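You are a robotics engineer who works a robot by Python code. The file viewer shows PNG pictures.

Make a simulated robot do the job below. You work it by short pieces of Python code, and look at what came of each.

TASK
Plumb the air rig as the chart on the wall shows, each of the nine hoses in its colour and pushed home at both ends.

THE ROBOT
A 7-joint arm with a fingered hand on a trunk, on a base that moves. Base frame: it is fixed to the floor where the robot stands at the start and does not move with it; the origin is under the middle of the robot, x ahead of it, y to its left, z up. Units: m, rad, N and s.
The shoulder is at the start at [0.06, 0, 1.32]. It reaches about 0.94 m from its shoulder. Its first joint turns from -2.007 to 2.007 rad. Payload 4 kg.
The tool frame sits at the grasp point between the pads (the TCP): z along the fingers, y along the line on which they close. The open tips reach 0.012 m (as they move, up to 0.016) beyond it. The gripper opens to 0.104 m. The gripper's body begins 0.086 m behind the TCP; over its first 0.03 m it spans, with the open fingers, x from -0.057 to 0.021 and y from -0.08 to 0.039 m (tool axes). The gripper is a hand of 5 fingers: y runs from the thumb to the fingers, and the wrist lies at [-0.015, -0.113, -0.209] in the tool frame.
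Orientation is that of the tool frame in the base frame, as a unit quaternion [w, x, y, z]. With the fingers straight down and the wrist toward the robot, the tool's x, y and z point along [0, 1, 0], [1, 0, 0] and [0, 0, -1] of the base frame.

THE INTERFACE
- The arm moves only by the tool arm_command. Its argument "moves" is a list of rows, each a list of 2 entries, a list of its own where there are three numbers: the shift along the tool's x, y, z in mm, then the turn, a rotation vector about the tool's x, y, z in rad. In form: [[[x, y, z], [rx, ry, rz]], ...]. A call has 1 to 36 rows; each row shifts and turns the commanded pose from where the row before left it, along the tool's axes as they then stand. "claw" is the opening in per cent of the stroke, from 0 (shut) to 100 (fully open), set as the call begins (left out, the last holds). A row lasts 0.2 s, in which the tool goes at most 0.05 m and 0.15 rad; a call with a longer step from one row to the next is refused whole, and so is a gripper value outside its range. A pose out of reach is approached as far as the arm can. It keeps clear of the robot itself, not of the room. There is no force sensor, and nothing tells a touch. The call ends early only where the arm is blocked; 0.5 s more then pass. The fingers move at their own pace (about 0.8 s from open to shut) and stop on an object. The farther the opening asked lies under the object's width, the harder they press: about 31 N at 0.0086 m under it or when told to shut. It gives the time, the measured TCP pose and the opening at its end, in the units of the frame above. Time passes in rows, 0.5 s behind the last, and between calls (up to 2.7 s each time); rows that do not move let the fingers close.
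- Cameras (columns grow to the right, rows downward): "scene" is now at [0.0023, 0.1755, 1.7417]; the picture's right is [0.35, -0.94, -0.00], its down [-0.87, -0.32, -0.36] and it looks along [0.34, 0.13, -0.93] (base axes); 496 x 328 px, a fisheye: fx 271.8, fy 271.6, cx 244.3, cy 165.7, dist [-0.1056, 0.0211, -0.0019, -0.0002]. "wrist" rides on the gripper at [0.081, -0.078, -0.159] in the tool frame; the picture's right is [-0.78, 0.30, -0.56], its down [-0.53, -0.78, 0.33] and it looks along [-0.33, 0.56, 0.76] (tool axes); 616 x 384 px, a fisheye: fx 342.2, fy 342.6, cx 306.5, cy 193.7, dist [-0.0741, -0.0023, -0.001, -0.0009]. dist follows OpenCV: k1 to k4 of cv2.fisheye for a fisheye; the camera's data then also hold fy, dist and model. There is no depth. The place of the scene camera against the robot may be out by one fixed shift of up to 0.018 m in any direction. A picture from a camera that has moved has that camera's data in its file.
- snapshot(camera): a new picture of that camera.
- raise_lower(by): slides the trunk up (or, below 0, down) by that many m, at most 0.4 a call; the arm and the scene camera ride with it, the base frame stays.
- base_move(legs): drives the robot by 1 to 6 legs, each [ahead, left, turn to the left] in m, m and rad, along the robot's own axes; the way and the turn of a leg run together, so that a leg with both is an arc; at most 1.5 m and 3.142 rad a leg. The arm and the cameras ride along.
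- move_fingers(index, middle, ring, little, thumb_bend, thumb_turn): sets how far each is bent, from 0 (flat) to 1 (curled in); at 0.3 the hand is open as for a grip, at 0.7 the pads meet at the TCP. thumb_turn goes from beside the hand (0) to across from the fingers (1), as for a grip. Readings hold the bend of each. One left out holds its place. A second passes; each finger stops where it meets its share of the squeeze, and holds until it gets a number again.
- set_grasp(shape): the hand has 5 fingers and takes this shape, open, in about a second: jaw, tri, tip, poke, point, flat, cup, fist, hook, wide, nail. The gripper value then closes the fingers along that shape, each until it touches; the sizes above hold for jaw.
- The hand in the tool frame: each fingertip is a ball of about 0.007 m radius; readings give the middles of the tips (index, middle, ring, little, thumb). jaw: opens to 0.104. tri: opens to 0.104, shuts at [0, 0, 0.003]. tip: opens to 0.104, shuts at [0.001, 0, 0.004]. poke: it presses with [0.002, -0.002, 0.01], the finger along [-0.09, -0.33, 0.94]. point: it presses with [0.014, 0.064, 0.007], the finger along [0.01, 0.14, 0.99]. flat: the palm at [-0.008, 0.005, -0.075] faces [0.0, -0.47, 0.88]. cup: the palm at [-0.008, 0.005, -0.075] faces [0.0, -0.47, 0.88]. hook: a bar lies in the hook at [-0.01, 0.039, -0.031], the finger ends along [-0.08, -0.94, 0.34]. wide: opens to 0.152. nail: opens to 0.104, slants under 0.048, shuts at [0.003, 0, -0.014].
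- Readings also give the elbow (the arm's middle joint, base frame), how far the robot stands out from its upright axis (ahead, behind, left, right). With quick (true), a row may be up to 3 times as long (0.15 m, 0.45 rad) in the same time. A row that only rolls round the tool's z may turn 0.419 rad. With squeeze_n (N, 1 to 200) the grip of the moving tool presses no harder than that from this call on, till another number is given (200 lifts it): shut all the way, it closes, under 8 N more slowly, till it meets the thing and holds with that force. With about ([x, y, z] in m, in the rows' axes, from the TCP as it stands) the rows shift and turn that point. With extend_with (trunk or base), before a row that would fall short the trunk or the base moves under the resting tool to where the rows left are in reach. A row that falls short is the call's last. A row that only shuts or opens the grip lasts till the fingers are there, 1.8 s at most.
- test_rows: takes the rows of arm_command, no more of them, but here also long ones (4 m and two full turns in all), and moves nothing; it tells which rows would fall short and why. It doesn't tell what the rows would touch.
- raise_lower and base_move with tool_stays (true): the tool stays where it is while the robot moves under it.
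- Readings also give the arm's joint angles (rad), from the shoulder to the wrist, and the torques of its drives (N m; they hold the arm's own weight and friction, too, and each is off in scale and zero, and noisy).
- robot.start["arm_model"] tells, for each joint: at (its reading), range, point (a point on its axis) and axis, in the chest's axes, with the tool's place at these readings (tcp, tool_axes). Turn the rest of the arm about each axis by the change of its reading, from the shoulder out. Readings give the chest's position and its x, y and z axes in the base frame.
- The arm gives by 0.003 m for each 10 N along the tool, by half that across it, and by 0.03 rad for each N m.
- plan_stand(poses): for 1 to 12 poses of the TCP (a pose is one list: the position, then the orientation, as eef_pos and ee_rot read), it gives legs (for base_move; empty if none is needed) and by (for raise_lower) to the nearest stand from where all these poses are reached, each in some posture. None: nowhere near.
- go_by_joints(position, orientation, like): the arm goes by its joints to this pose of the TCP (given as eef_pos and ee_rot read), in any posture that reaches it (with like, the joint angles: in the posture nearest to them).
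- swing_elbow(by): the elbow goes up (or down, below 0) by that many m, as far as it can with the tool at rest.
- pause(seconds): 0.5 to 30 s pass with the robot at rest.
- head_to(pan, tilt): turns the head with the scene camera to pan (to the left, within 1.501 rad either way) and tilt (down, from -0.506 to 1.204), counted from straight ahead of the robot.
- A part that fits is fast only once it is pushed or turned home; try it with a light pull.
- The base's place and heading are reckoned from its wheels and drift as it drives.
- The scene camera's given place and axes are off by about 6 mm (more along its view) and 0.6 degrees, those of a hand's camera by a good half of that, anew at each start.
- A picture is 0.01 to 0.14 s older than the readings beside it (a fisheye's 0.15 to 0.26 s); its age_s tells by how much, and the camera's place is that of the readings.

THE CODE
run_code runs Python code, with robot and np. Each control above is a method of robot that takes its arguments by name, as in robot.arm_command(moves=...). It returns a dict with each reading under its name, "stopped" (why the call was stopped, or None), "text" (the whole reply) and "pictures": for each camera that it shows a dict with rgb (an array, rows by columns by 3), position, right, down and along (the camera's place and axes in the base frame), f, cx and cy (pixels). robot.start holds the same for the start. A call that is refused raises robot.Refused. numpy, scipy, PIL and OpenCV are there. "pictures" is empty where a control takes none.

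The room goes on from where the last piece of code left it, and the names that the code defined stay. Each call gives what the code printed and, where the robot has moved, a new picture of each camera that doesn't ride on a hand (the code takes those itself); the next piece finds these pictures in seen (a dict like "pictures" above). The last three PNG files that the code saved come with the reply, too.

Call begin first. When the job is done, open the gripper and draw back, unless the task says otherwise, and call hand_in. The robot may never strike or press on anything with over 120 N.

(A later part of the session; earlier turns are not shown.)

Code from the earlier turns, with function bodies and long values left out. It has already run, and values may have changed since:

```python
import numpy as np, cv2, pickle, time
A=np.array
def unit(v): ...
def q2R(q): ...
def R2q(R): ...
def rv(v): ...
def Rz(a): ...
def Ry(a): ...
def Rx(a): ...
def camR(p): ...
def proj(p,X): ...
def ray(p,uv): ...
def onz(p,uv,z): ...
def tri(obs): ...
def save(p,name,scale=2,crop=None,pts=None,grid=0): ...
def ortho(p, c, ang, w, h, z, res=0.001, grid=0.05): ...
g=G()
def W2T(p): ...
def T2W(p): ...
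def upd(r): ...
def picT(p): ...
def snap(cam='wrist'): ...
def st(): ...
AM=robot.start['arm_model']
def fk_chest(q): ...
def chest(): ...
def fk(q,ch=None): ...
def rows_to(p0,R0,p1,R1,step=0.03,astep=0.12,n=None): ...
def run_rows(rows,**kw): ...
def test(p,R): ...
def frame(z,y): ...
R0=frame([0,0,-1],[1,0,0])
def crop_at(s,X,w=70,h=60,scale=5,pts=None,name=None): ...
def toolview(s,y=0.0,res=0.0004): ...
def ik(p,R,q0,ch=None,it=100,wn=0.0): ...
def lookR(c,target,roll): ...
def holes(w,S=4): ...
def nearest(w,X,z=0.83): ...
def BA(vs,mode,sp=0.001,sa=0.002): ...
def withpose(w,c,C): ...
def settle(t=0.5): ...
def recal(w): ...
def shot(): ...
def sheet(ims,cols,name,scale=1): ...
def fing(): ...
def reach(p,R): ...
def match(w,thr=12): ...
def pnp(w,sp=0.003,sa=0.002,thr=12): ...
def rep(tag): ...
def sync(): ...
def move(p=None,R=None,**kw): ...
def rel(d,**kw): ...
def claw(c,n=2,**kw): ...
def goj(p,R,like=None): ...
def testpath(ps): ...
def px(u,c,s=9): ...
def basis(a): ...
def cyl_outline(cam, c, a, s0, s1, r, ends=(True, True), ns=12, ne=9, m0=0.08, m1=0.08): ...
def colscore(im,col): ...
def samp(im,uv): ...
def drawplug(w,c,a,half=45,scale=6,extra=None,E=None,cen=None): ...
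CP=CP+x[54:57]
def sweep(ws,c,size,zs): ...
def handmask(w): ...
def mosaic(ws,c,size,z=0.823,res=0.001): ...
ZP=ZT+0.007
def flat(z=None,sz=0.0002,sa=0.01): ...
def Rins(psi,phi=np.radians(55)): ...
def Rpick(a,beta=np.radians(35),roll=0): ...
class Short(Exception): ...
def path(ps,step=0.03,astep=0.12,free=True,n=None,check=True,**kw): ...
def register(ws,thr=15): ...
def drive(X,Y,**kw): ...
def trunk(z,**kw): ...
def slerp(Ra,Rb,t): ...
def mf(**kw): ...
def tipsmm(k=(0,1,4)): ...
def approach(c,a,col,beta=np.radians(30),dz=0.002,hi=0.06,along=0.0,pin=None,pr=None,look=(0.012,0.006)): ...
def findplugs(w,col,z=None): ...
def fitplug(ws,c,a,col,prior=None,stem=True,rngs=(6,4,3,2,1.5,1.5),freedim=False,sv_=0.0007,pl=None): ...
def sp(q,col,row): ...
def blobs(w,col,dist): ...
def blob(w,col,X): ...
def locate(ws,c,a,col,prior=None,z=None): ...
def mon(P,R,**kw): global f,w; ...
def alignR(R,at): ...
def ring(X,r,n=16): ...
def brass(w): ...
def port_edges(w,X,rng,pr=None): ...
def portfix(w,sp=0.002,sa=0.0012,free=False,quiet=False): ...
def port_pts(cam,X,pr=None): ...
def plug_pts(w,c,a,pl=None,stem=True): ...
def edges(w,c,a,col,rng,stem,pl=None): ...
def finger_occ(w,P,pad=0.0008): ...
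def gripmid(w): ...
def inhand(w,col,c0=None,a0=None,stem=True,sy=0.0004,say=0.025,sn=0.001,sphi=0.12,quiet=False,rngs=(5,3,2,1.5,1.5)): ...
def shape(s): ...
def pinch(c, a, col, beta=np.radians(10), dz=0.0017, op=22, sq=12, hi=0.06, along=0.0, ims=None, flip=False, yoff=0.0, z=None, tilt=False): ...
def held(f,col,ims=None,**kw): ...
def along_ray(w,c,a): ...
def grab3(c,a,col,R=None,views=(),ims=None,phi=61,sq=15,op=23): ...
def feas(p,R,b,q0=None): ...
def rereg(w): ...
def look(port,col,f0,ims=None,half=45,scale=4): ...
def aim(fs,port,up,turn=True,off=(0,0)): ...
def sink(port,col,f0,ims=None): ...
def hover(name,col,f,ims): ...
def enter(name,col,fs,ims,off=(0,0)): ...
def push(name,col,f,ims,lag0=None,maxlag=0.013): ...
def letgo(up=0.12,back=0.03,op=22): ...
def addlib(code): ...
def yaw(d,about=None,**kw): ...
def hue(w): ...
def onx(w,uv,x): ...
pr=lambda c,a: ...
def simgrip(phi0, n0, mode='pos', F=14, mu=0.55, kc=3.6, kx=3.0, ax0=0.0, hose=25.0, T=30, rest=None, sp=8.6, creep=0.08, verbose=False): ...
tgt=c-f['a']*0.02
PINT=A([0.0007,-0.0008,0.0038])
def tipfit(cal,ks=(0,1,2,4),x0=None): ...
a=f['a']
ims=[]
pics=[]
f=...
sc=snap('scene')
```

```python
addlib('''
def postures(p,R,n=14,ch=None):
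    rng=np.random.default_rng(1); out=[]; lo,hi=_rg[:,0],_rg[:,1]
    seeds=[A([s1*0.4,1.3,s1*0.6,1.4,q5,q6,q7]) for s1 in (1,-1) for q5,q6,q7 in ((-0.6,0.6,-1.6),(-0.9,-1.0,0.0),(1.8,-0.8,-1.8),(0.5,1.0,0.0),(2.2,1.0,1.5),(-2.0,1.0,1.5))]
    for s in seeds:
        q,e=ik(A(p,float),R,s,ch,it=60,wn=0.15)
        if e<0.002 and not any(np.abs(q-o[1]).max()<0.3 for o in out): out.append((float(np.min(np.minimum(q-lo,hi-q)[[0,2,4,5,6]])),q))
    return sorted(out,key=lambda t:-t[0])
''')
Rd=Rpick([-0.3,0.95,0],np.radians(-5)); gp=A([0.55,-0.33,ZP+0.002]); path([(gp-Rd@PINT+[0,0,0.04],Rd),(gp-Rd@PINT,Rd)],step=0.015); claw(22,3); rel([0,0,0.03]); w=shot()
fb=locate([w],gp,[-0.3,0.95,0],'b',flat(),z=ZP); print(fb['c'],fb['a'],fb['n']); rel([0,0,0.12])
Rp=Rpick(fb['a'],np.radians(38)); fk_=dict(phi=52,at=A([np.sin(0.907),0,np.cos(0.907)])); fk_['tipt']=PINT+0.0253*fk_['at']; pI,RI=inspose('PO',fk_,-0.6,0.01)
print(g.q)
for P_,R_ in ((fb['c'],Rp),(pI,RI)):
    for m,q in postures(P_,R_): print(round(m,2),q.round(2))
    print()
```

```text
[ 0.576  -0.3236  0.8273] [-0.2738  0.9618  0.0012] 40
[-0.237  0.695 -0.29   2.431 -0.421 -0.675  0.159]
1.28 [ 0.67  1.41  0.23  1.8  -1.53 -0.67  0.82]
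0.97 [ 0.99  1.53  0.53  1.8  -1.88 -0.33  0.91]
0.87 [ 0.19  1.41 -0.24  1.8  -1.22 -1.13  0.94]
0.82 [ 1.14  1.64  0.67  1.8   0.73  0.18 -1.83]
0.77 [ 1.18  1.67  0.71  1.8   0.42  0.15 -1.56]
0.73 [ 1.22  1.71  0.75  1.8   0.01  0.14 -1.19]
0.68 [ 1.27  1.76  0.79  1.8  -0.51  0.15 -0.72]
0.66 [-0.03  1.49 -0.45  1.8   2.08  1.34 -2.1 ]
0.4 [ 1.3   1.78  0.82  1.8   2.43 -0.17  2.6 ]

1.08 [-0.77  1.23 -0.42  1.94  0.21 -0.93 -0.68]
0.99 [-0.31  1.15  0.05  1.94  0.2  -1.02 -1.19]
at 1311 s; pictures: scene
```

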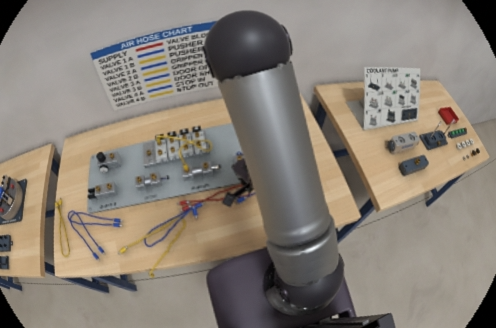

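```python
addlib('''
def topview(w,c,size=(0.16,0.16),res=0.0004,z=None,name=None,marks=()):
    z=ZP-0.002 if z is None else z; im=np.ascontiguousarray(ortho(w,c,0,size[0],size[1],z,res)); px=lambda X,Y:(int((size[0]/2-(Y-c[1]))/res),int((size[1]/2-(X-c[0]))/res))
    st_=0.05 if size[0]>0.2 else 0.02
    for Y in np.arange(np.ceil((c[1]-size[0]/2)/st_),(c[1]+size[0]/2)/st_)*st_: u=px(0,Y)[0]; cv2.line(im,(u,0),(u,8),(255,0,255),1); cv2.putText(im,'%.2f'%Y,(u-18,20),0,.38,(255,0,255),1)
    for X in np.arange(np.ceil((c[0]-size[1]/2)/st_),(c[0]+size[1]/2)/st_)*st_: v=px(X,0)[1]; cv2.line(im,(0,v),(8,v),(255,0,255),1); cv2.putText(im,'%.2f'%X,(10,v+4),0,.38,(255,0,255),1)
    for m in marks: cv2.circle(im,px(m[0],m[1]),int(0.007/res),(0,255,0),1)
    if name: Image.fromarray(im).save(name)
    return im
''')
b=np.cross([0,0,1],fb['a']); topview(w,fb['c'],name='a.png',marks=[fb['c']+b*0.018,fb['c']-b*0.018]);
```

```text
at 1311 s; pictures: a.png
```

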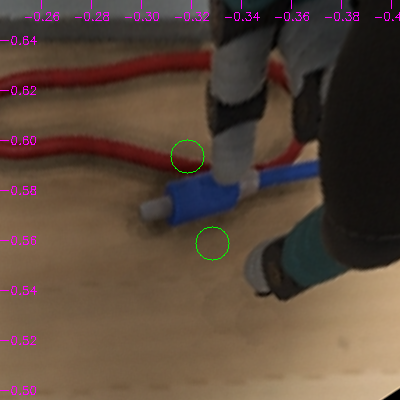

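```python
ims=[]; f=pinch0(fb['c'],fb['a'],'b',beta=10,along=0.019,op=13,ims=ims,dz=0.001); claw(1,3,squeeze_n=200); print(tipsmm((0,4)))
Rn=Rz(0.3)@g.cR; path([(g.cp+[0,0,0.004],None),(g.cp+[-0.05,0.012,0.004],Rn)],step=0.01); claw(20,2); rel([0,0,0.03]); w=shot()
fb=locate([w],f['c']+[-0.042,0.012,0],unit(Rz(0.4)@f['a']),'b',flat(),z=ZP); print(fb['c'],fb['a'],fb['n'])
b=np.cross([0,0,1],fb['a']); ims.append(topview(w,fb['c'],marks=[fb['c']+b*0.018,fb['c']-b*0.018])); sheet(ims,3,'a.png')
Rp=Rpick(fb['a'],np.radians(38)); pI,RI=inspose('PO',fk_,-0.6,0.01); print(testpath([(fb['c']+[0,0,0.05],Rp),(fb['c'],Rp),(fb['c']+[0,0,0.05],Rp),(pI+[0,0,0.03],RI),(pI,RI)]))
```

```text
plug [ 0.5881 -0.1703  0.8274] [-0.246  0.969  0.003] 48 0.24 off [140.2  54.8  40.6]
Traceback (most recent call last):
  File "code145", line 1, in <module>
    ims=[]; f=pinch0(fb['c'],fb['a'],'b',beta=10,along=0.019,op=13,ims=ims,dz=0.001); claw(1,3,squeeze_n=200); print(tipsmm((0,4)))
              ~~~~~~^^^^^^^^^^^^^^^^^^^^^^^^^^^^^^^^^^^^^^^^^^^^^^^^^^^^^^^^^^^^^^^^
Short: bad fit
at 1315 s; pictures: scene, a.png
```

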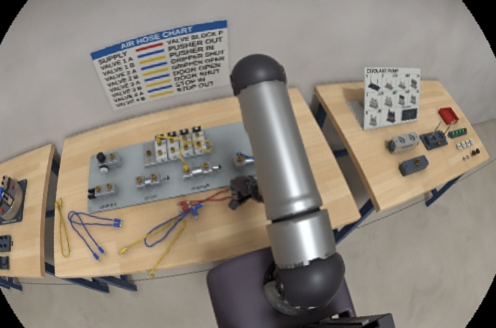

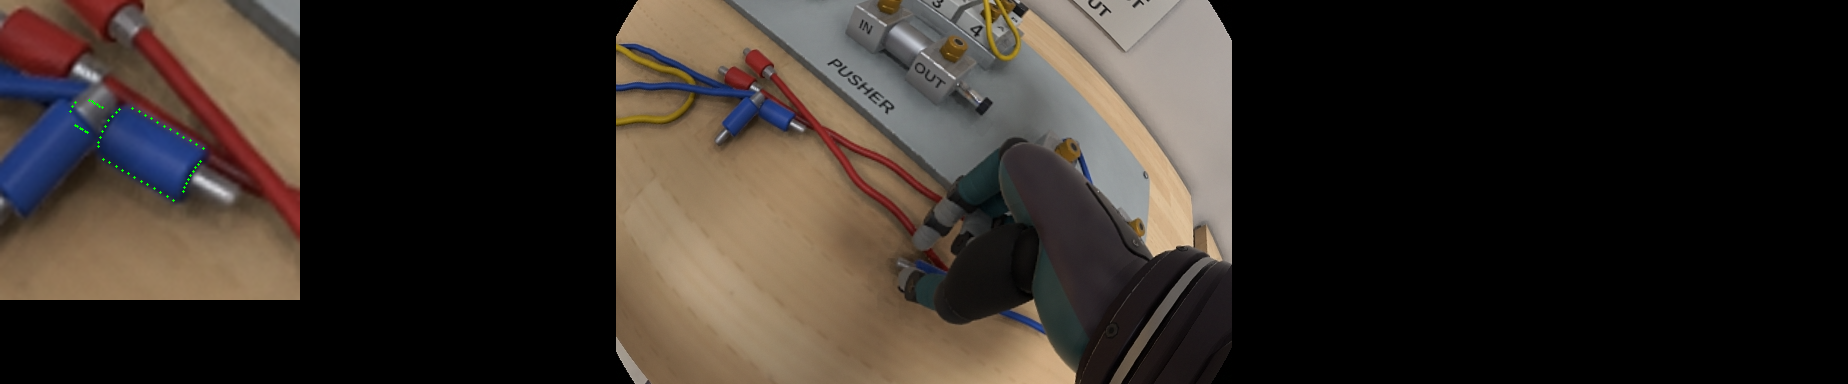

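```python
ims=[]; R=g.cR.copy(); p=fb['c']+fb['a']*0.019-R@PINT; move(p+[0,0,0.005],R,step=0.006); move(p+[0,0,0.0012],R,step=0.003,free=False); claw(1,3,squeeze_n=200); print(tipsmm((0,4)))
Rn=Rz(0.3)@g.cR; path([(g.cp+[0,0,0.004],None),(g.cp+[-0.05,0.012,0.004],Rn)],step=0.01); claw(20,2); rel(A([0,0,0.035])+g.cR[:,1]*0.015-g.cR[:,0]*0.02); w=shot()
fb=locate([w],fb['c']+[-0.042,0.012,0],unit(Rz(0.4)@fb['a']),'b',flat(),z=ZP); print(fb['c'],fb['a'],fb['n'])
b=np.cross([0,0,1],fb['a']); ims.append(topview(w,fb['c'],marks=[fb['c']+b*0.018,fb['c']-b*0.018])); sheet(ims,1,'a.png')
Rp=Rpick(fb['a'],np.radians(38)); pI,RI=inspose('PO',fk_,-0.6,0.01); print(testpath([(fb['c']+[0,0,0.05],Rp),(fb['c'],Rp),(fb['c']+[0,0,0.05],Rp),(pI+[0,0,0.03],RI),(pI,RI)]))
```

```text
[[4.7, -13.7, -3.3], [-5.7, 7.7, -3.2]]
[ 0.5882 -0.1699  0.8273] [-0.2592  0.9658  0.002 ] 44
(True, 'every row is in reach')
at 1324 s; pictures: scene, a.png
```

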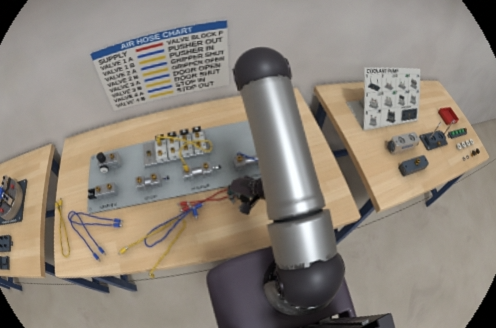

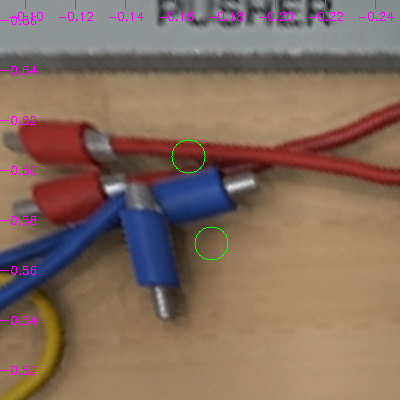

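```python
print(tipsmm()); sheet([w,topview(w,[0.56,-0.32])],2,'a.png')
```

```text
[[0.2, 17.2, 4.0], [-9.4, -4.5, -46.3], [-0.5, -18.3, 3.0]]
at 1324 s; pictures: a.png
```

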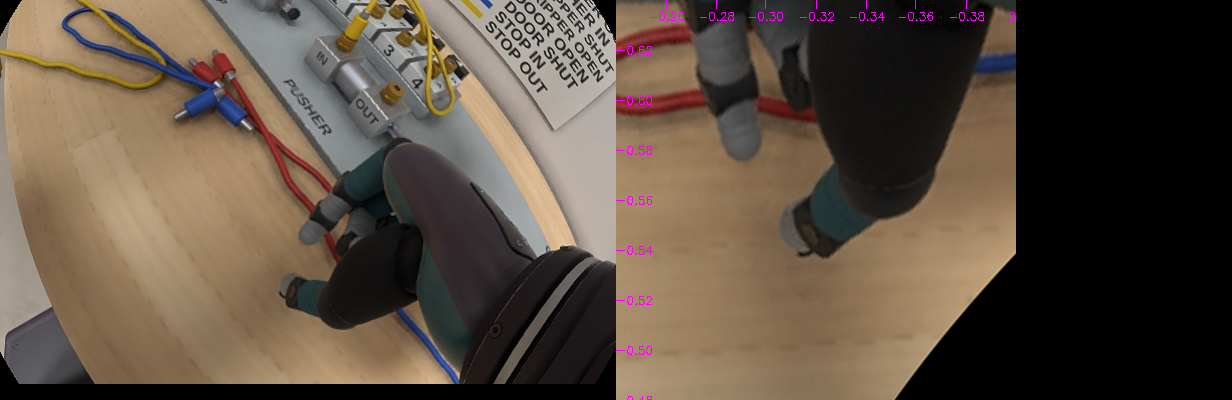

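```python
addlib('''
def spy(c,psi=None,h=0.22,px=(190,150)):
    # put the point c at a free spot of the wrist picture
    psi=np.arctan2(-g.cR[0,1],g.cR[1,1]) if psi is None else psi; R=Rins(psi,0.0)
    w0=withpose(w1,R@CP,R@CR); d=ray(w0,A(px,float)); p=A(c,float)-d*h/-d[2]-R@CP; fly(p,R); return shot()
''')
w=spy([0.59,-0.37,ZP]); sheet([w,topview(w,[0.59,-0.37],(0.18,0.16))],2,'a.png',1.2); print(g.p)
```

```text
[ 0.5946 -0.4722  0.8838]
at 1326 s; pictures: scene, a.png
```

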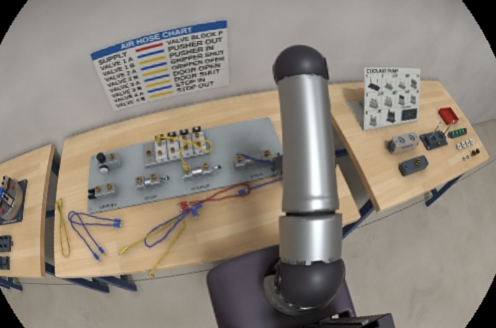

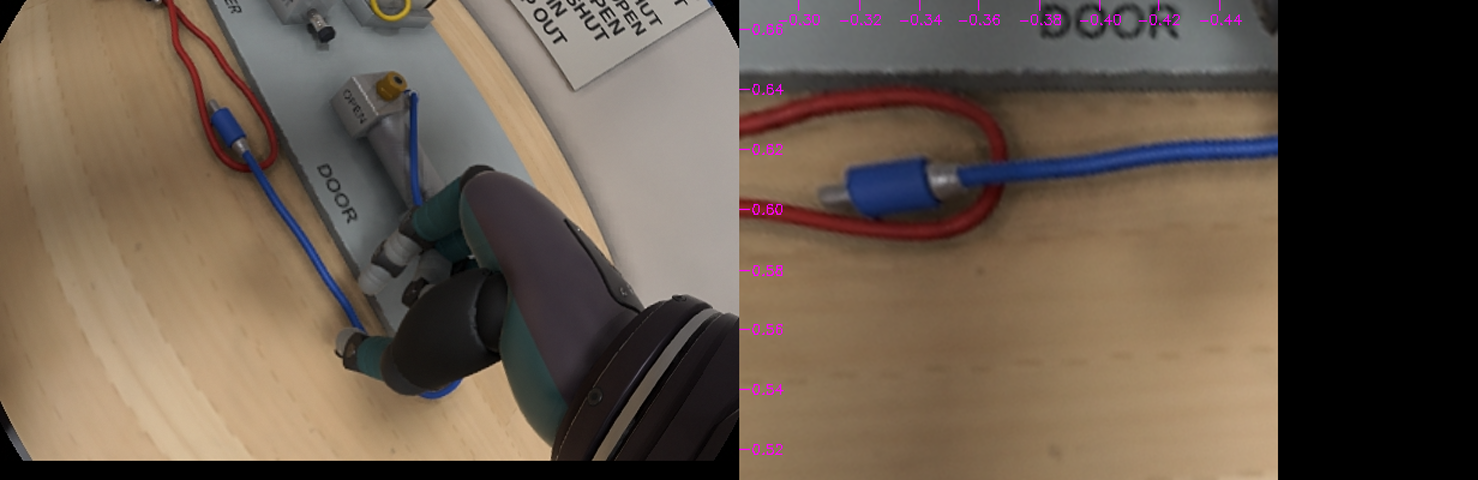

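```python
hp=A([0.6135,-0.381,0.8285]); R=hosepinch(hp,[-0.08,1,0],beta=5,dz=0.0005,op=18,to=3,sq=200)
path([(g.cp+[0,0,0.045],None),(A([0.50,-0.39,0.875]),Rz(0.5)@R)],step=0.015); print(tipsmm((0,4))); w=shot(); save(w,'b.png',1.2)
path([(A([0.495,-0.40,0.85]),None),(A([0.495,-0.42,0.833]),None)],step=0.008); claw(22,3); rel([0,0,0.04])
w=spy([0.51,-0.38,ZP]); sheet([w,topview(w,[0.53,-0.38],(0.2,0.2))],2,'a.png',1.2)
```

```text
pinch [[1.9, 7.3, 4.9], [1.2, -11.8, 3.1]]
[[1.2, 6.6, 5.2], [0.2, -10.6, 2.8]]
at 1343 s; pictures: scene, b.png, a.png
```

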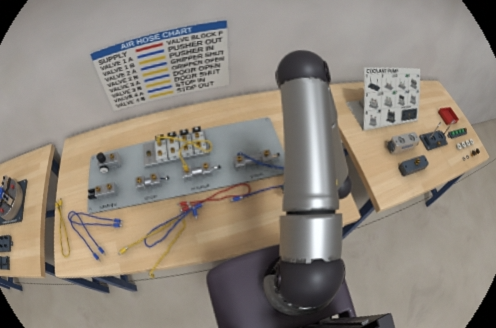

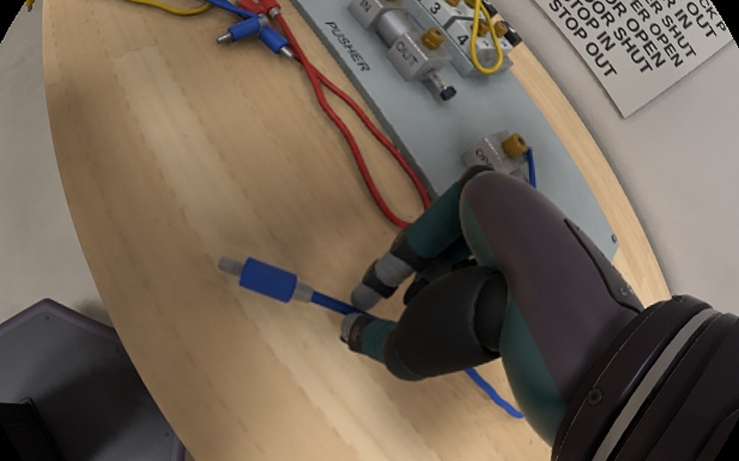

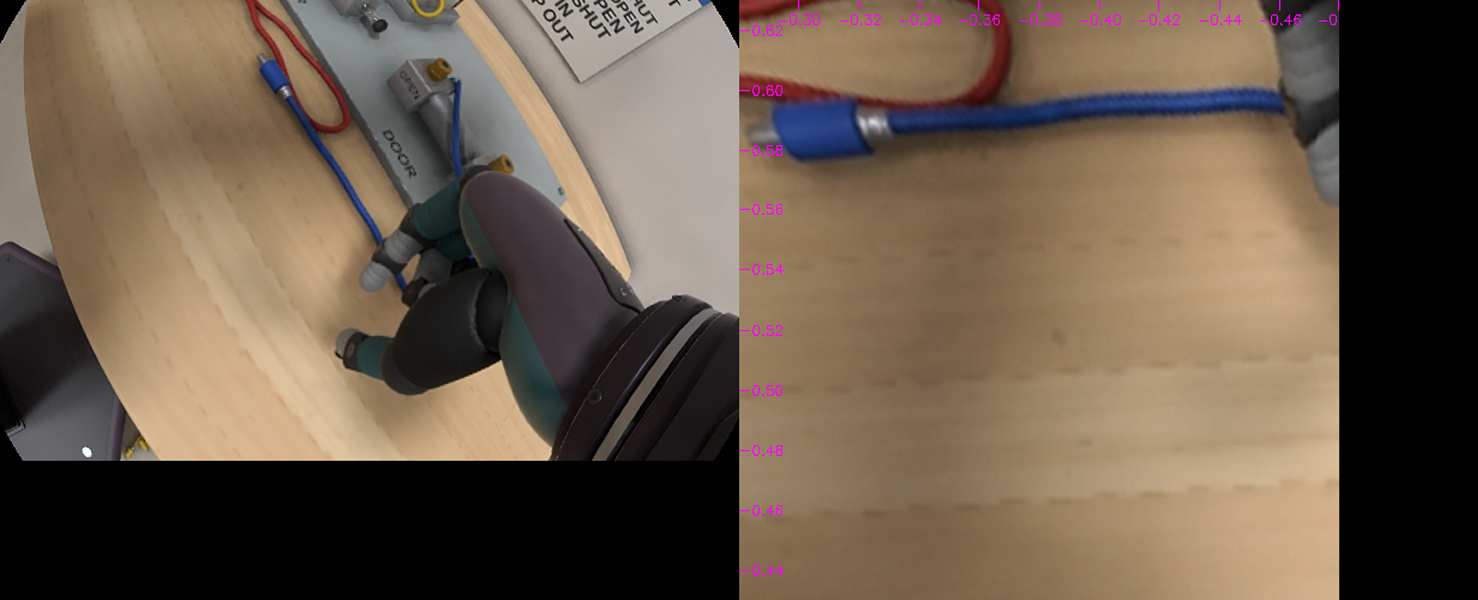

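```python
print(AM['slides'])
rel([0,0,0.12]); upd(robot.head_to(pan=-1.0,tilt=1.2)); sc=snap('scene'); save(sc,'b.png',2.5)
wf=over(0.42,-0.55,1.15,-1.3); save(wf,'a.png',2)
```

```text
[False, False, False, False, False, False, False]
at 1349 s; pictures: scene, b.png, a.png
```

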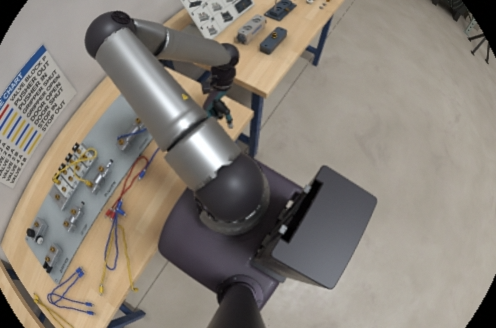

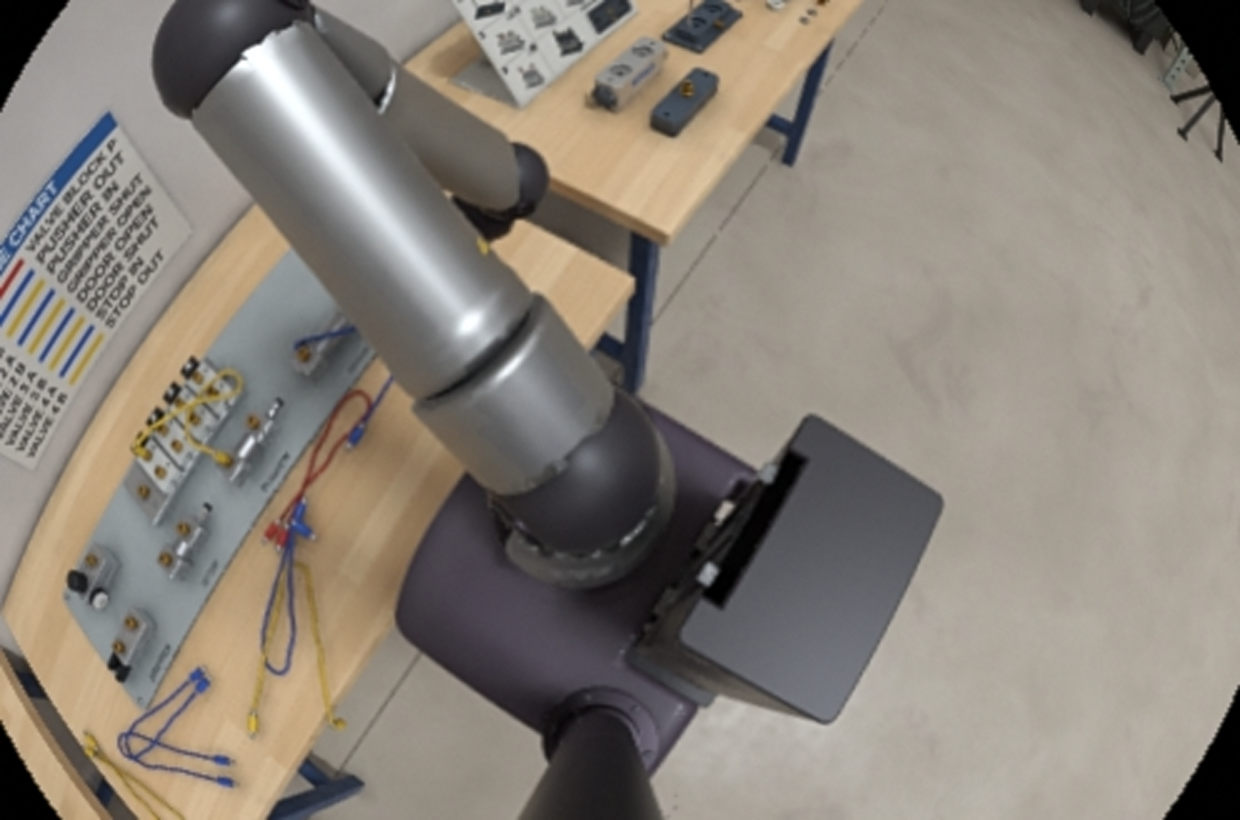

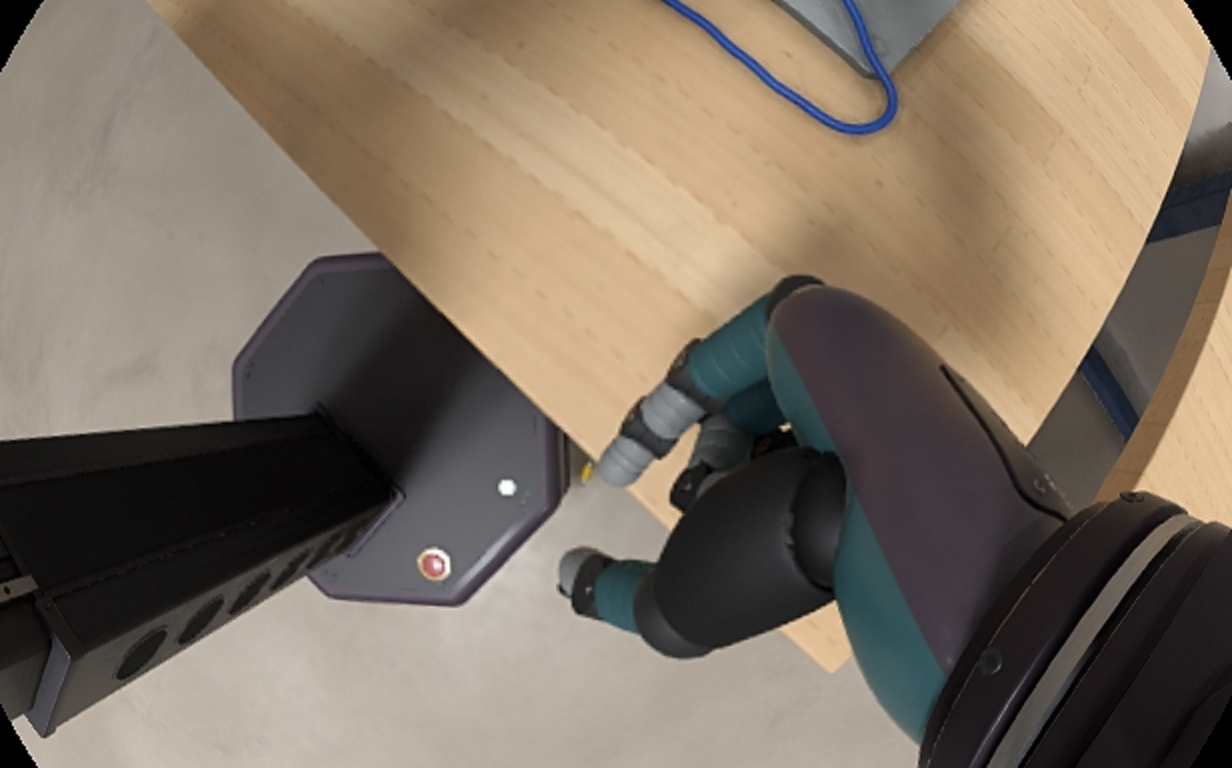

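```python
for X,Y,psi in ((0.15,-0.72,-1.6),(0.12,-0.75,-2.2),(0.2,-0.8,-2.0)):
    R=downR(psi); p=A([X,Y,1.1])-R@CP; print(p,testpath([(p,R)]))
wf=over(0.15,-0.72,1.1,-1.9); save(wf,'a.png',2)
```

```text
[ 0.1168 -0.735   0.9019] (True, 'every row is in reach')
[ 0.0841 -0.7437  0.9019] (True, 'every row is in reach')
[ 0.1636 -0.8009  0.9019] (True, 'every row is in reach')
move err [-3.0615 -4.3981 -0.3031] [-0.0026  0.0004 -0.0056]
at 1352 s; pictures: scene, a.png
```

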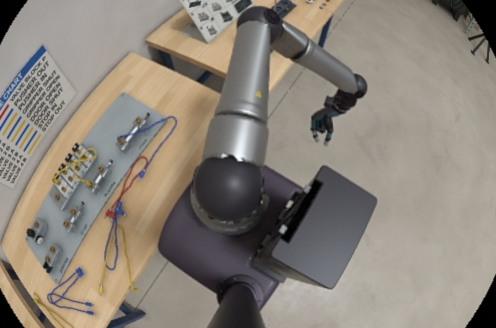

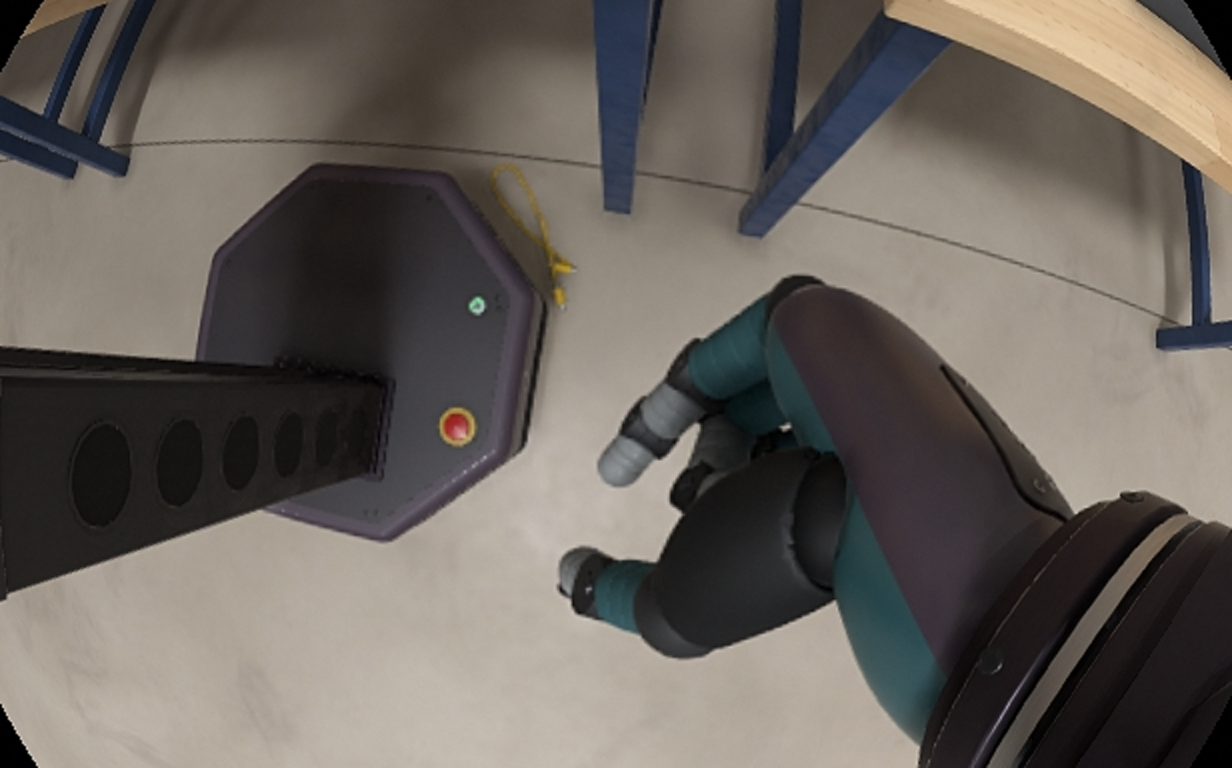

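```python
P=onz(wf,A([(280,149),(282,134),(252,84),(268,108),(309,106),(376,117)]),0.005); print(P)
def pose7(p,R): return [float(x) for x in T2W(p)]+R2q(Rz(g.ang)@R)
for z in (0.01,0.05,0.15):
    for R in (R0,Rins(-np.pi/2,0.0)@Rx(-0.49)):
        r=robot.plan_stand(poses=[pose7(A([0.27,-0.63,z]),R)]); print(z,{k:v for k,v in r.items() if k not in ('pictures',)})
print(chest()[0], g.last['robot x, y, heading'], [k for k in g.last.keys()])
```

```text
[[ 0.2806 -0.6151  0.005 ]
 [ 0.3303 -0.6131  0.005 ]
 [ 0.4885 -0.4815  0.005 ]
 [ 0.4108 -0.5519  0.005 ]
 [ 0.4377 -0.6848  0.005 ]
 [ 0.4402 -0.9103  0.005 ]]
0.01 {'stopped': None, 'text': 'legs: [[0.0, 0.075, 0.0]]\nby: -0.7', 'legs': [[0.0, 0.075, 0.0]], 'by': -0.7}
0.01 {'stopped': None, 'text': 'legs: [[0.0, 0.075, 0.0]]\nby: -0.8', 'legs': [[0.0, 0.075, 0.0]], 'by': -0.8}
0.05 {'stopped': None, 'text': 'legs: [[0.0, 0.075, 0.0]]\nby: -0.6', 'legs': [[0.0, 0.075, 0.0]], 'by': -0.6}
0.05 {'stopped': None, 'text': 'legs: [[0.0, 0.075, 0.0]]\nby: -0.7', 'legs': [[0.0, 0.075, 0.0]], 'by': -0.7}
0.15 {'stopped': None, 'text': 'legs: [[-0.075, 0.0, 0.0]]\nby: -0.5', 'legs': [[-0.075, 0.0, 0.0]], 'by': -0.5}
0.15 {'stopped': None, 'text': 'legs: [[0.0, 0.075, 0.0]]\nby: -0.6', 'legs': [[0.0, 0.075, 0.0]], 'by': -0.6}
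[ 0.1493 -0.3523  1.2691] [0.3165, -0.2221, 0.561] ['stopped', 'text', 't', 'eef_pos', 'ee_rot', 'opening', 'shape', 'bend', 'fingertips', 'joint angles', 'joint torques', 'elbow', 'trunk travel left (down, up)', 'robot x, y, heading', 'stands out', 'chest position', 'chest axes', 'head pan, tilt', 'pictures']
at 1352 s; pictures: scene
```

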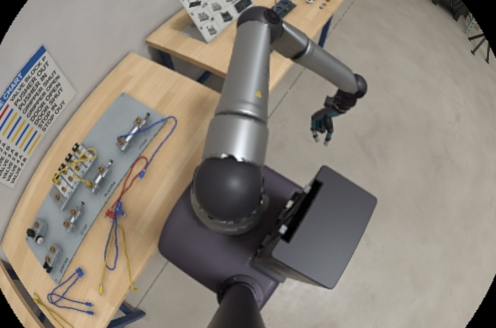

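```python
print(g.last['trunk travel left (down, up)'])
drive(-0.28,-0.35); drive(-0.28,-0.5); upd(robot.head_to(pan=-0.3,tilt=1.1))
fly([0.17,-0.62,0.93],Rins(-1.2,0.1)); trunk(0.90); trunk(0.56); st(); print(chest()[0])
w=spy([0.31,-0.61,0.007],psi=-1.0,h=0.3,px=(210,170)); sheet([w,topview(w,[0.33,-0.59],(0.24,0.24),0.0005,z=0.005)],2,'a.png',1.2); st()
```

```text
[-0.849, 0.141]
chest [-0.2881 -0.352   1.268 ]
chest [-0.2794 -0.502   1.2685]
t 1371.7 p [ 0.1722 -0.6187  0.2209] x [-0.363  0.926 -0.099] y [ 0.931  0.365 -0.006] z [ 0.031 -0.094 -0.995] open 0.0221 
 q [ 0.091  0.972 -0.433  2.101 -0.944 -0.817  0.335] tq [0.62, -15.9, -1.88, -1.95, 0.36, -0.81, -0.04] elbow [ 0.0669 -0.5283  0.758 ]
[-0.2786 -0.5006  0.5615]
t 1374.4 p [ 0.2674 -0.7169  0.1445] x [-0.537  0.843 -0.002] y [0.843 0.537 0.   ] z [ 0.001 -0.001 -1.   ] open 0.0221 
 q [ 0.342  1.321 -0.414  1.41  -1.487 -0.904  0.754] tq [0.27, -21.3, -2.39, -3.56, 0.43, -0.6, 0.01] elbow [ 0.1006 -0.6124  0.6484]
at 1374 s; pictures: scene, a.png
```

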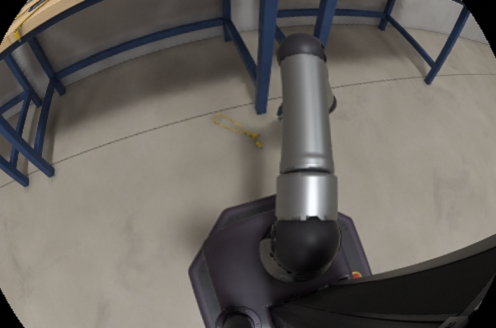

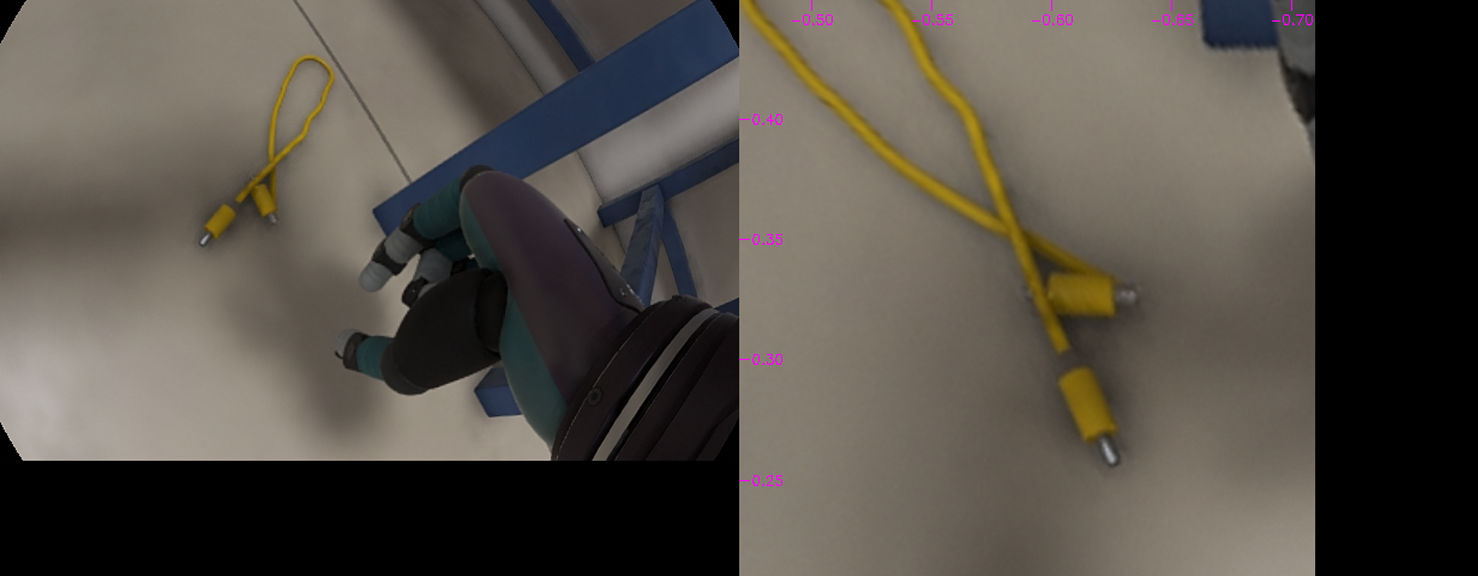

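```python
a0=unit([-0.93,-0.36,0]); c0=A([0.282,-0.615,0.007]); R=Rpick(-a0,np.radians(-8)); print(R[:,1])
Rn=Rpick(a0,np.radians(8)); print(Rn[:,1],testpath([(c0+[0,0,0.05],Rn)]),testpath([(c0+[0,0,0.05],R)]))
vs=[]
for d in (A([0.0,0.07,0.03]),A([-0.06,-0.06,0.03])):
    move(c0+Rn@A([0,0,0])+Rn[:,0]*d[0]+Rn[:,1]*d[1]+[0,0,d[2]+0.01],Rn); vs.append(shot())
ff=fit2(vs+[w],c0,a0,'y',prior=lambda c,a:A([a[2]/0.01]))
```

```text
[ 0.361  -0.9326 -0.    ]
[-0.361   0.9326  0.    ] (True, 'every row is in reach') (True, 'every row is in reach')
Traceback (most recent call last):
  File "code154", line 5, in <module>
    move(c0+Rn@A([0,0,0])+Rn[:,0]*d[0]+Rn[:,1]*d[1]+[0,0,d[2]+0.01],Rn); vs.append(shot())
    ~~~~^^^^^^^^^^^^^^^^^^^^^^^^^^^^^^^^^^^^^^^^^^^^^^^^^^^^^^^^^^^^^^^
Short: would fall short: row 1 (row 1: the arm is stretched; short by 0.08 m and 0.0 rad; no clear posture reaches the last pose from here; it does with the base 0.2 m ahead and 0.0 to the left; with extend_with the robot looks for a place from which the rows are in reach)
at 1378 s; pictures: scene
```

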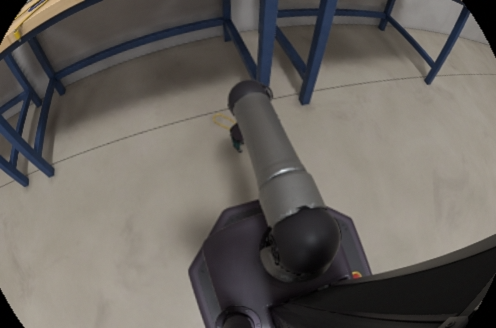

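```python
R=Rpick(-a0,np.radians(5)); move(A([0.22,-0.58,0.12]),None); fly(c0+[-0.03,0,0.09],R); trunk(0.52); vs=[]
for d in (A([0.0,0.05,0.035]),A([0.05,-0.045,0.035])):
    move(c0+R[:,0]*d[0]+R[:,1]*d[1]+[0,0,d[2]+0.01],R); vs.append(shot())
ff=fit2(vs+[w],c0,a0,'y',prior=lambda c,a:A([a[2]/0.01])); st()
```

```text
[30.6, 36.4, 11.1] plug [ 0.2865 -0.6138 -0.0018] [-0.915 -0.404  0.   ] droop -0 heading -156 65 79 0.36
t 1389.0 p [ 0.3115 -0.5555  0.0578] x [0.928 0.361 0.088] y [ 0.362 -0.932  0.007] z [ 0.085  0.026 -0.996] open 0.0221 
 q [-0.689  1.672 -0.855  1.417  0.838  0.288  1.112] tq [0.53, -19.23, -6.44, 0.27, -0.16, -0.52, -0.04] elbow [ 0.0511 -0.2781  0.4977]
at 1389 s; pictures: scene, b.png
```

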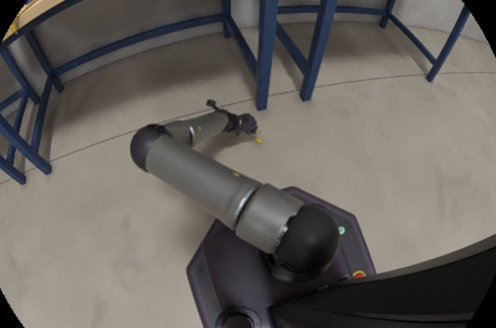

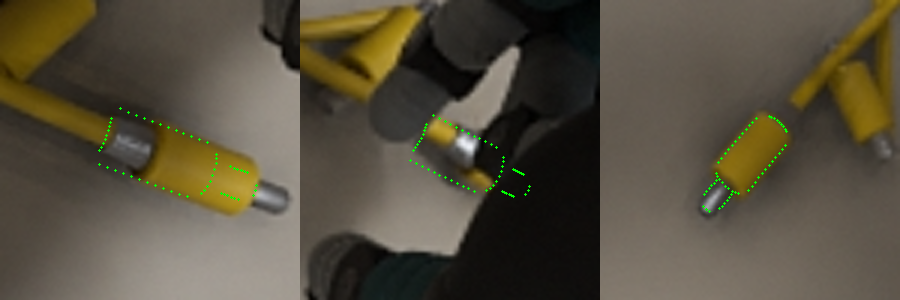

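```python
move(c0-R[:,0]*0.06-R[:,1]*0.03+[0,0,0.045],R); vs=[vs[0],shot()]
for v in vs+[w]:
    f1=fitplug([v],c0,a0,'y',flat(0.007),rngs=(12,9,6,4,3,2,1.5)); print(f1['c'],f1['a'].round(2),f1['n'],round(f1['rms'],2))
ff=fitplug(vs,f1['c'],f1['a'],'y',lambda c,a:A([a[2]/0.01]),rngs=(9,6,4,3,2,1.5,1.5)); print(ff['c'],ff['a'],ff['n'],ff['rms'])
sheet([drawplug(v,ff['c']+d,ff['a'],50,3) for v,d in zip(vs,ff['D'])],2,'b.png')
```

```text
[ 0.278  -0.6157  0.0069] [-0.92 -0.38 -0.03] 54 0.26
[ 0.2774 -0.6177  0.007 ] [-0.95 -0.31 -0.  ] 50 0.22
[ 0.2803 -0.6159  0.007 ] [-0.92 -0.4   0.  ] 42 0.34
[ 0.2776 -0.6172  0.0054] [-0.9263 -0.3747 -0.0403] 101 0.24420148979785714
at 1391 s; pictures: scene, b.png
```

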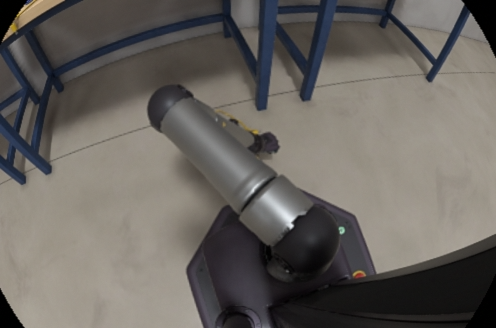

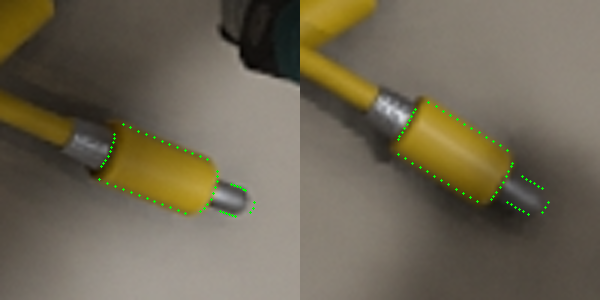

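```python
ims=[]; f=pinch0(ff['c'],ff['a'],'y',beta=5,flip=True,z=0.006,dz=0.001,ims=ims); print(g.last['joint torques'])
claw(7,3,squeeze_n=200); f=held(f,'y',ims,sphi=0.03); rel([0,0,0.02],step=0.008); f=held(f,'y',ims,sphi=0.2); sheet(ims,3,'a.png')
```

```text
plug [ 0.2762 -0.6172  0.006 ] [-0.936 -0.352 -0.013] 28 0.34 off [-1.  -0.7 14.8]
plug [ 0.275  -0.6186  0.006 ] [-0.944 -0.329 -0.016] 36 0.42 off [-0.3  1.1  5.7]
plug [ 0.2755 -0.6184  0.0059] [-0.93  -0.366 -0.034] 44 0.34 off [ 1.  -0.5  2.3]
plug [ 0.2794 -0.6186  0.0059] [-0.939 -0.343 -0.028] 25 0.44 off [0.2 1.8 1.6]
[0.92, -17.56, -4.54, 0.27, -0.13, -0.35, -0.07]
1400 c [2.4 0.7 3.4] ay 0.037 phi -92.0 n -1.0 tip [-22.9   1.6   2.5] d [11.6 61.9 11.8] fit 28 28 0.1 [[3.8, 12.2, 3.0], [-8.6, -2.9, -58.8], [0.1, -10.9, 1.8]]
1402 c [3.1 0.5 2.8] ay 0.090 phi -90.1 n -0.4 tip [-22.1   2.8   2.8] d [11.7 61.8 11.7] fit 35 35 0.13 [[3.8, 12.2, 3.0], [-8.6, -2.9, -58.8], [0.1, -10.9, 1.8]]
at 1402 s; pictures: scene, a.png
```

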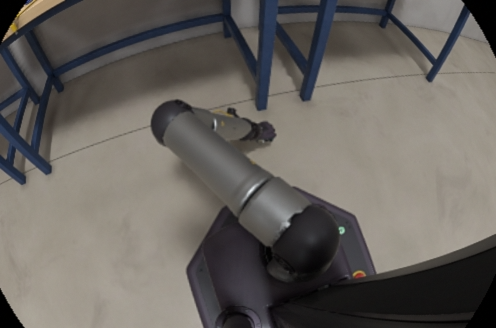

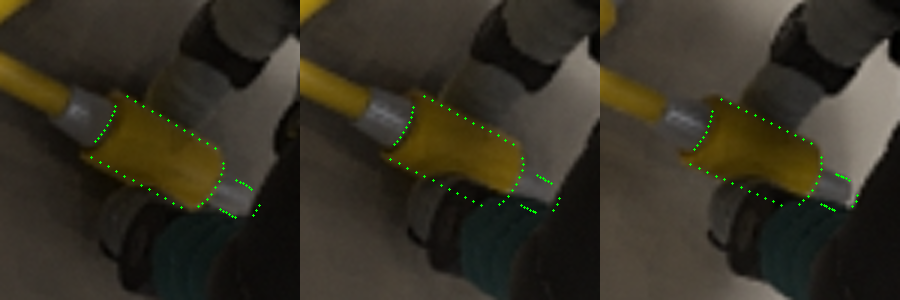

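```python
path([(A([0.2,-0.6,0.12]),None),(A([0.12,-0.58,0.38]),R0)],step=0.03,astep=0.12)
trunk(0.92); trunk(1.31); move(A([0.2,-0.55,1.33]),R0); f=held(f,'y',sphi=0.4,rngs=(9,6,4,3,2,1.5))
upd(robot.head_to(pan=-0.3,tilt=0.9)); sc=snap('scene'); sheet([f['w'],sc],2,'a.png',1.5)
```

```text
1422 c [ 3.  -0.1  3. ] ay 0.044 phi -110.5 n 0.6 tip [-20.7   1.   -5.8] d [12.4 54.  12.6] fit 43 44 0.13 [[1.3, 12.4, 3.0], [-8.6, -2.9, -58.8], [-0.9, -12.5, 2.2]]
at 1424 s; pictures: scene, a.png
```

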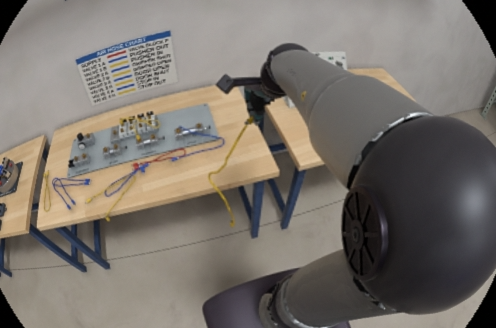

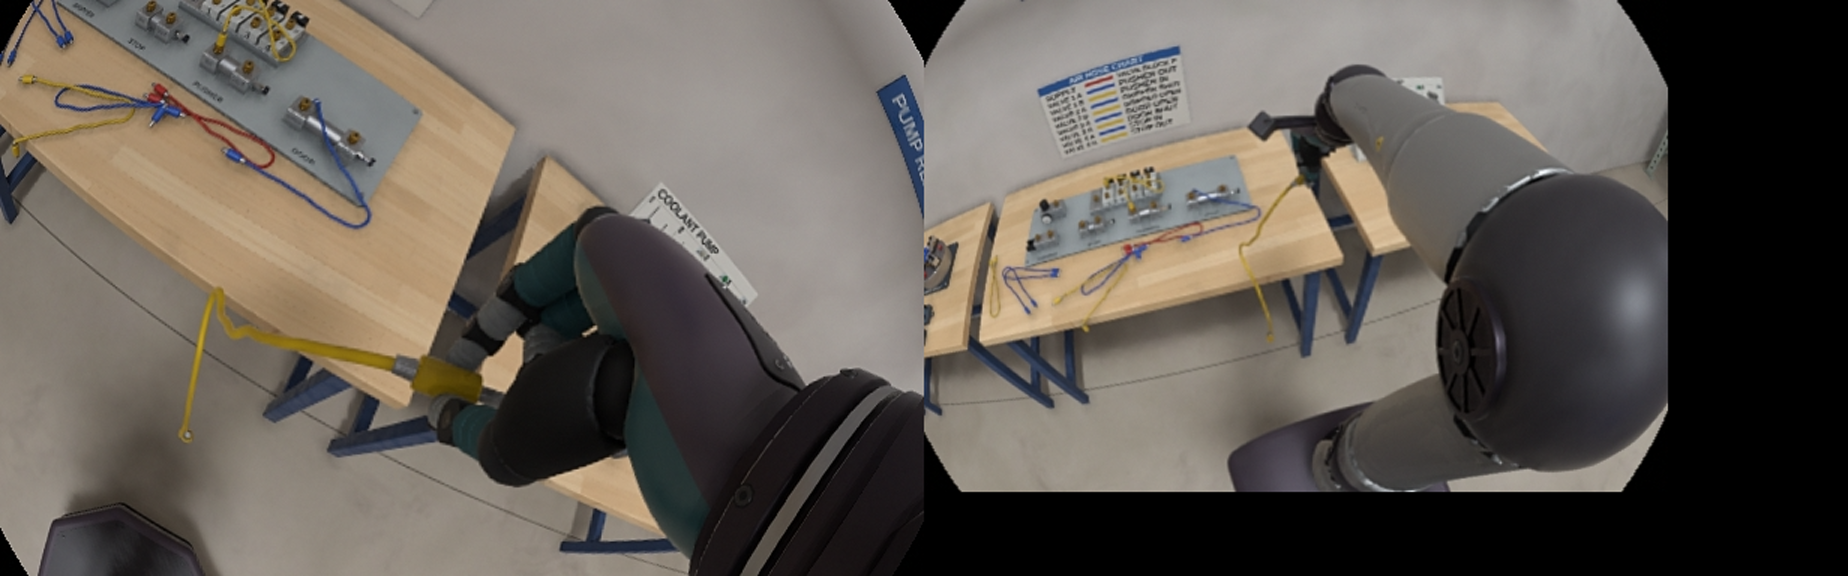

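```python
lo,e=tri([(f['w'],(124,290)),(sc,(230.5,224))]); print(lo,e,g.p); off=lo-g.p
zc=max(1.33,0.93-off[2]); move(A([0.25,-0.55,zc]),R0)
drive(0.15,-0.48); st()
tgt=A([0.97,-0.55])-off[:2]; print(tgt,testpath([(A([tgt[0],tgt[1],zc]),R0),(A([tgt[0],tgt[1],0.83-off[2]]),R0),(A([0.84,-0.46,1.0]),R0),(A([0.82,-0.45,0.85]),R0)]))
print(tipsmm((0,4)))
```

```text
[ 0.1779 -0.4643  0.8676] [5.1, 2.5] [ 0.1997 -0.5499  1.3329]
Traceback (most recent call last):
  File "code159", line 2, in <module>
    zc=max(1.33,0.93-off[2]); move(A([0.25,-0.55,zc]),R0)
                              ~~~~^^^^^^^^^^^^^^^^^^^^^^^
Short: would fall short: row 1 (row 1: joint 1 at its end (1 is at the shoulder); short by 0.009 m and 0.0 rad; another posture of the arm reaches the last pose; with extend_with the robot looks for a place from which the rows are in reach)
at 1427 s; pictures: scene
```

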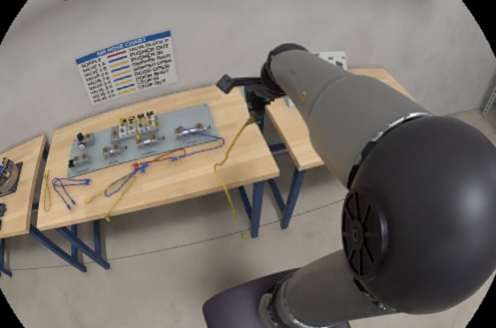

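```python
trunk(1.385); print(g.p,g.q); drive(0.17,-0.48); st(); zc=g.p[2]
tgt=A([0.96,-0.53])-off[:2]; print(tgt)
for R in (R0,Rins(-np.pi/2,0)@Rx(-0.5),Rins(-1.2,0)@Rx(-0.8)):
    print(R[:,2].round(2),testpath([(A([tgt[0],tgt[1],zc]),R),(A([tgt[0],tgt[1],0.83-off[2]]),R),(A([0.86,-0.5,1.05]),R)]))
print(tipsmm((0,4)))
```

```text
[ 0.2    -0.5495  1.4058] [ 0.716 -0.056  0.485  1.969 -2.854 -0.607  2.73 ]
chest [ 0.1736 -0.4728  1.3854]
t 1434.6 p [ 0.6512 -0.524   1.4073] x [-0.002  1.     0.001] y [1.    0.002 0.002] z [ 0.002  0.001 -1.   ] open 0.0127 
 q [ 0.716 -0.059  0.483  1.969 -2.852 -0.609  2.728] tq [-0.07, -6.3, -0.18, -9.05, 0.2, 0.97, 0.03] elbow [ 0.219  -0.4597  1.7326]
[ 0.9818 -0.6156]
[ 0.  0. -1.] (False, 'would fall short: row 1, 2, 3 (row 1: joint 5 at its end (1 is at the shoulder); short by 0.329 m and 0.0 rad; another posture of the arm reaches the last pose; with extend_with the robot looks for a place from which the rows are in reach)')
[ 0.48  0.   -0.88] (False, "would fall short: row 3 (row 3: the arm would meet the robot's body; short by 0.089 m and 0.0 rad; another posture of the arm reaches the last pose; with extend_with the robot looks for a place from which the rows are in reach)")
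[ 0.67  0.26 -0.7 ] (False, "would fall short: row 3 (row 3: the arm would meet the robot's body; short by 0.113 m and 0.0 rad; another posture of the arm reaches the last pose; with extend_with the robot looks for a place from which the rows are in reach)")
[[1.3, 12.4, 3.0], [-0.2, -11.2, 2.0]]
at 1435 s; pictures: scene
```

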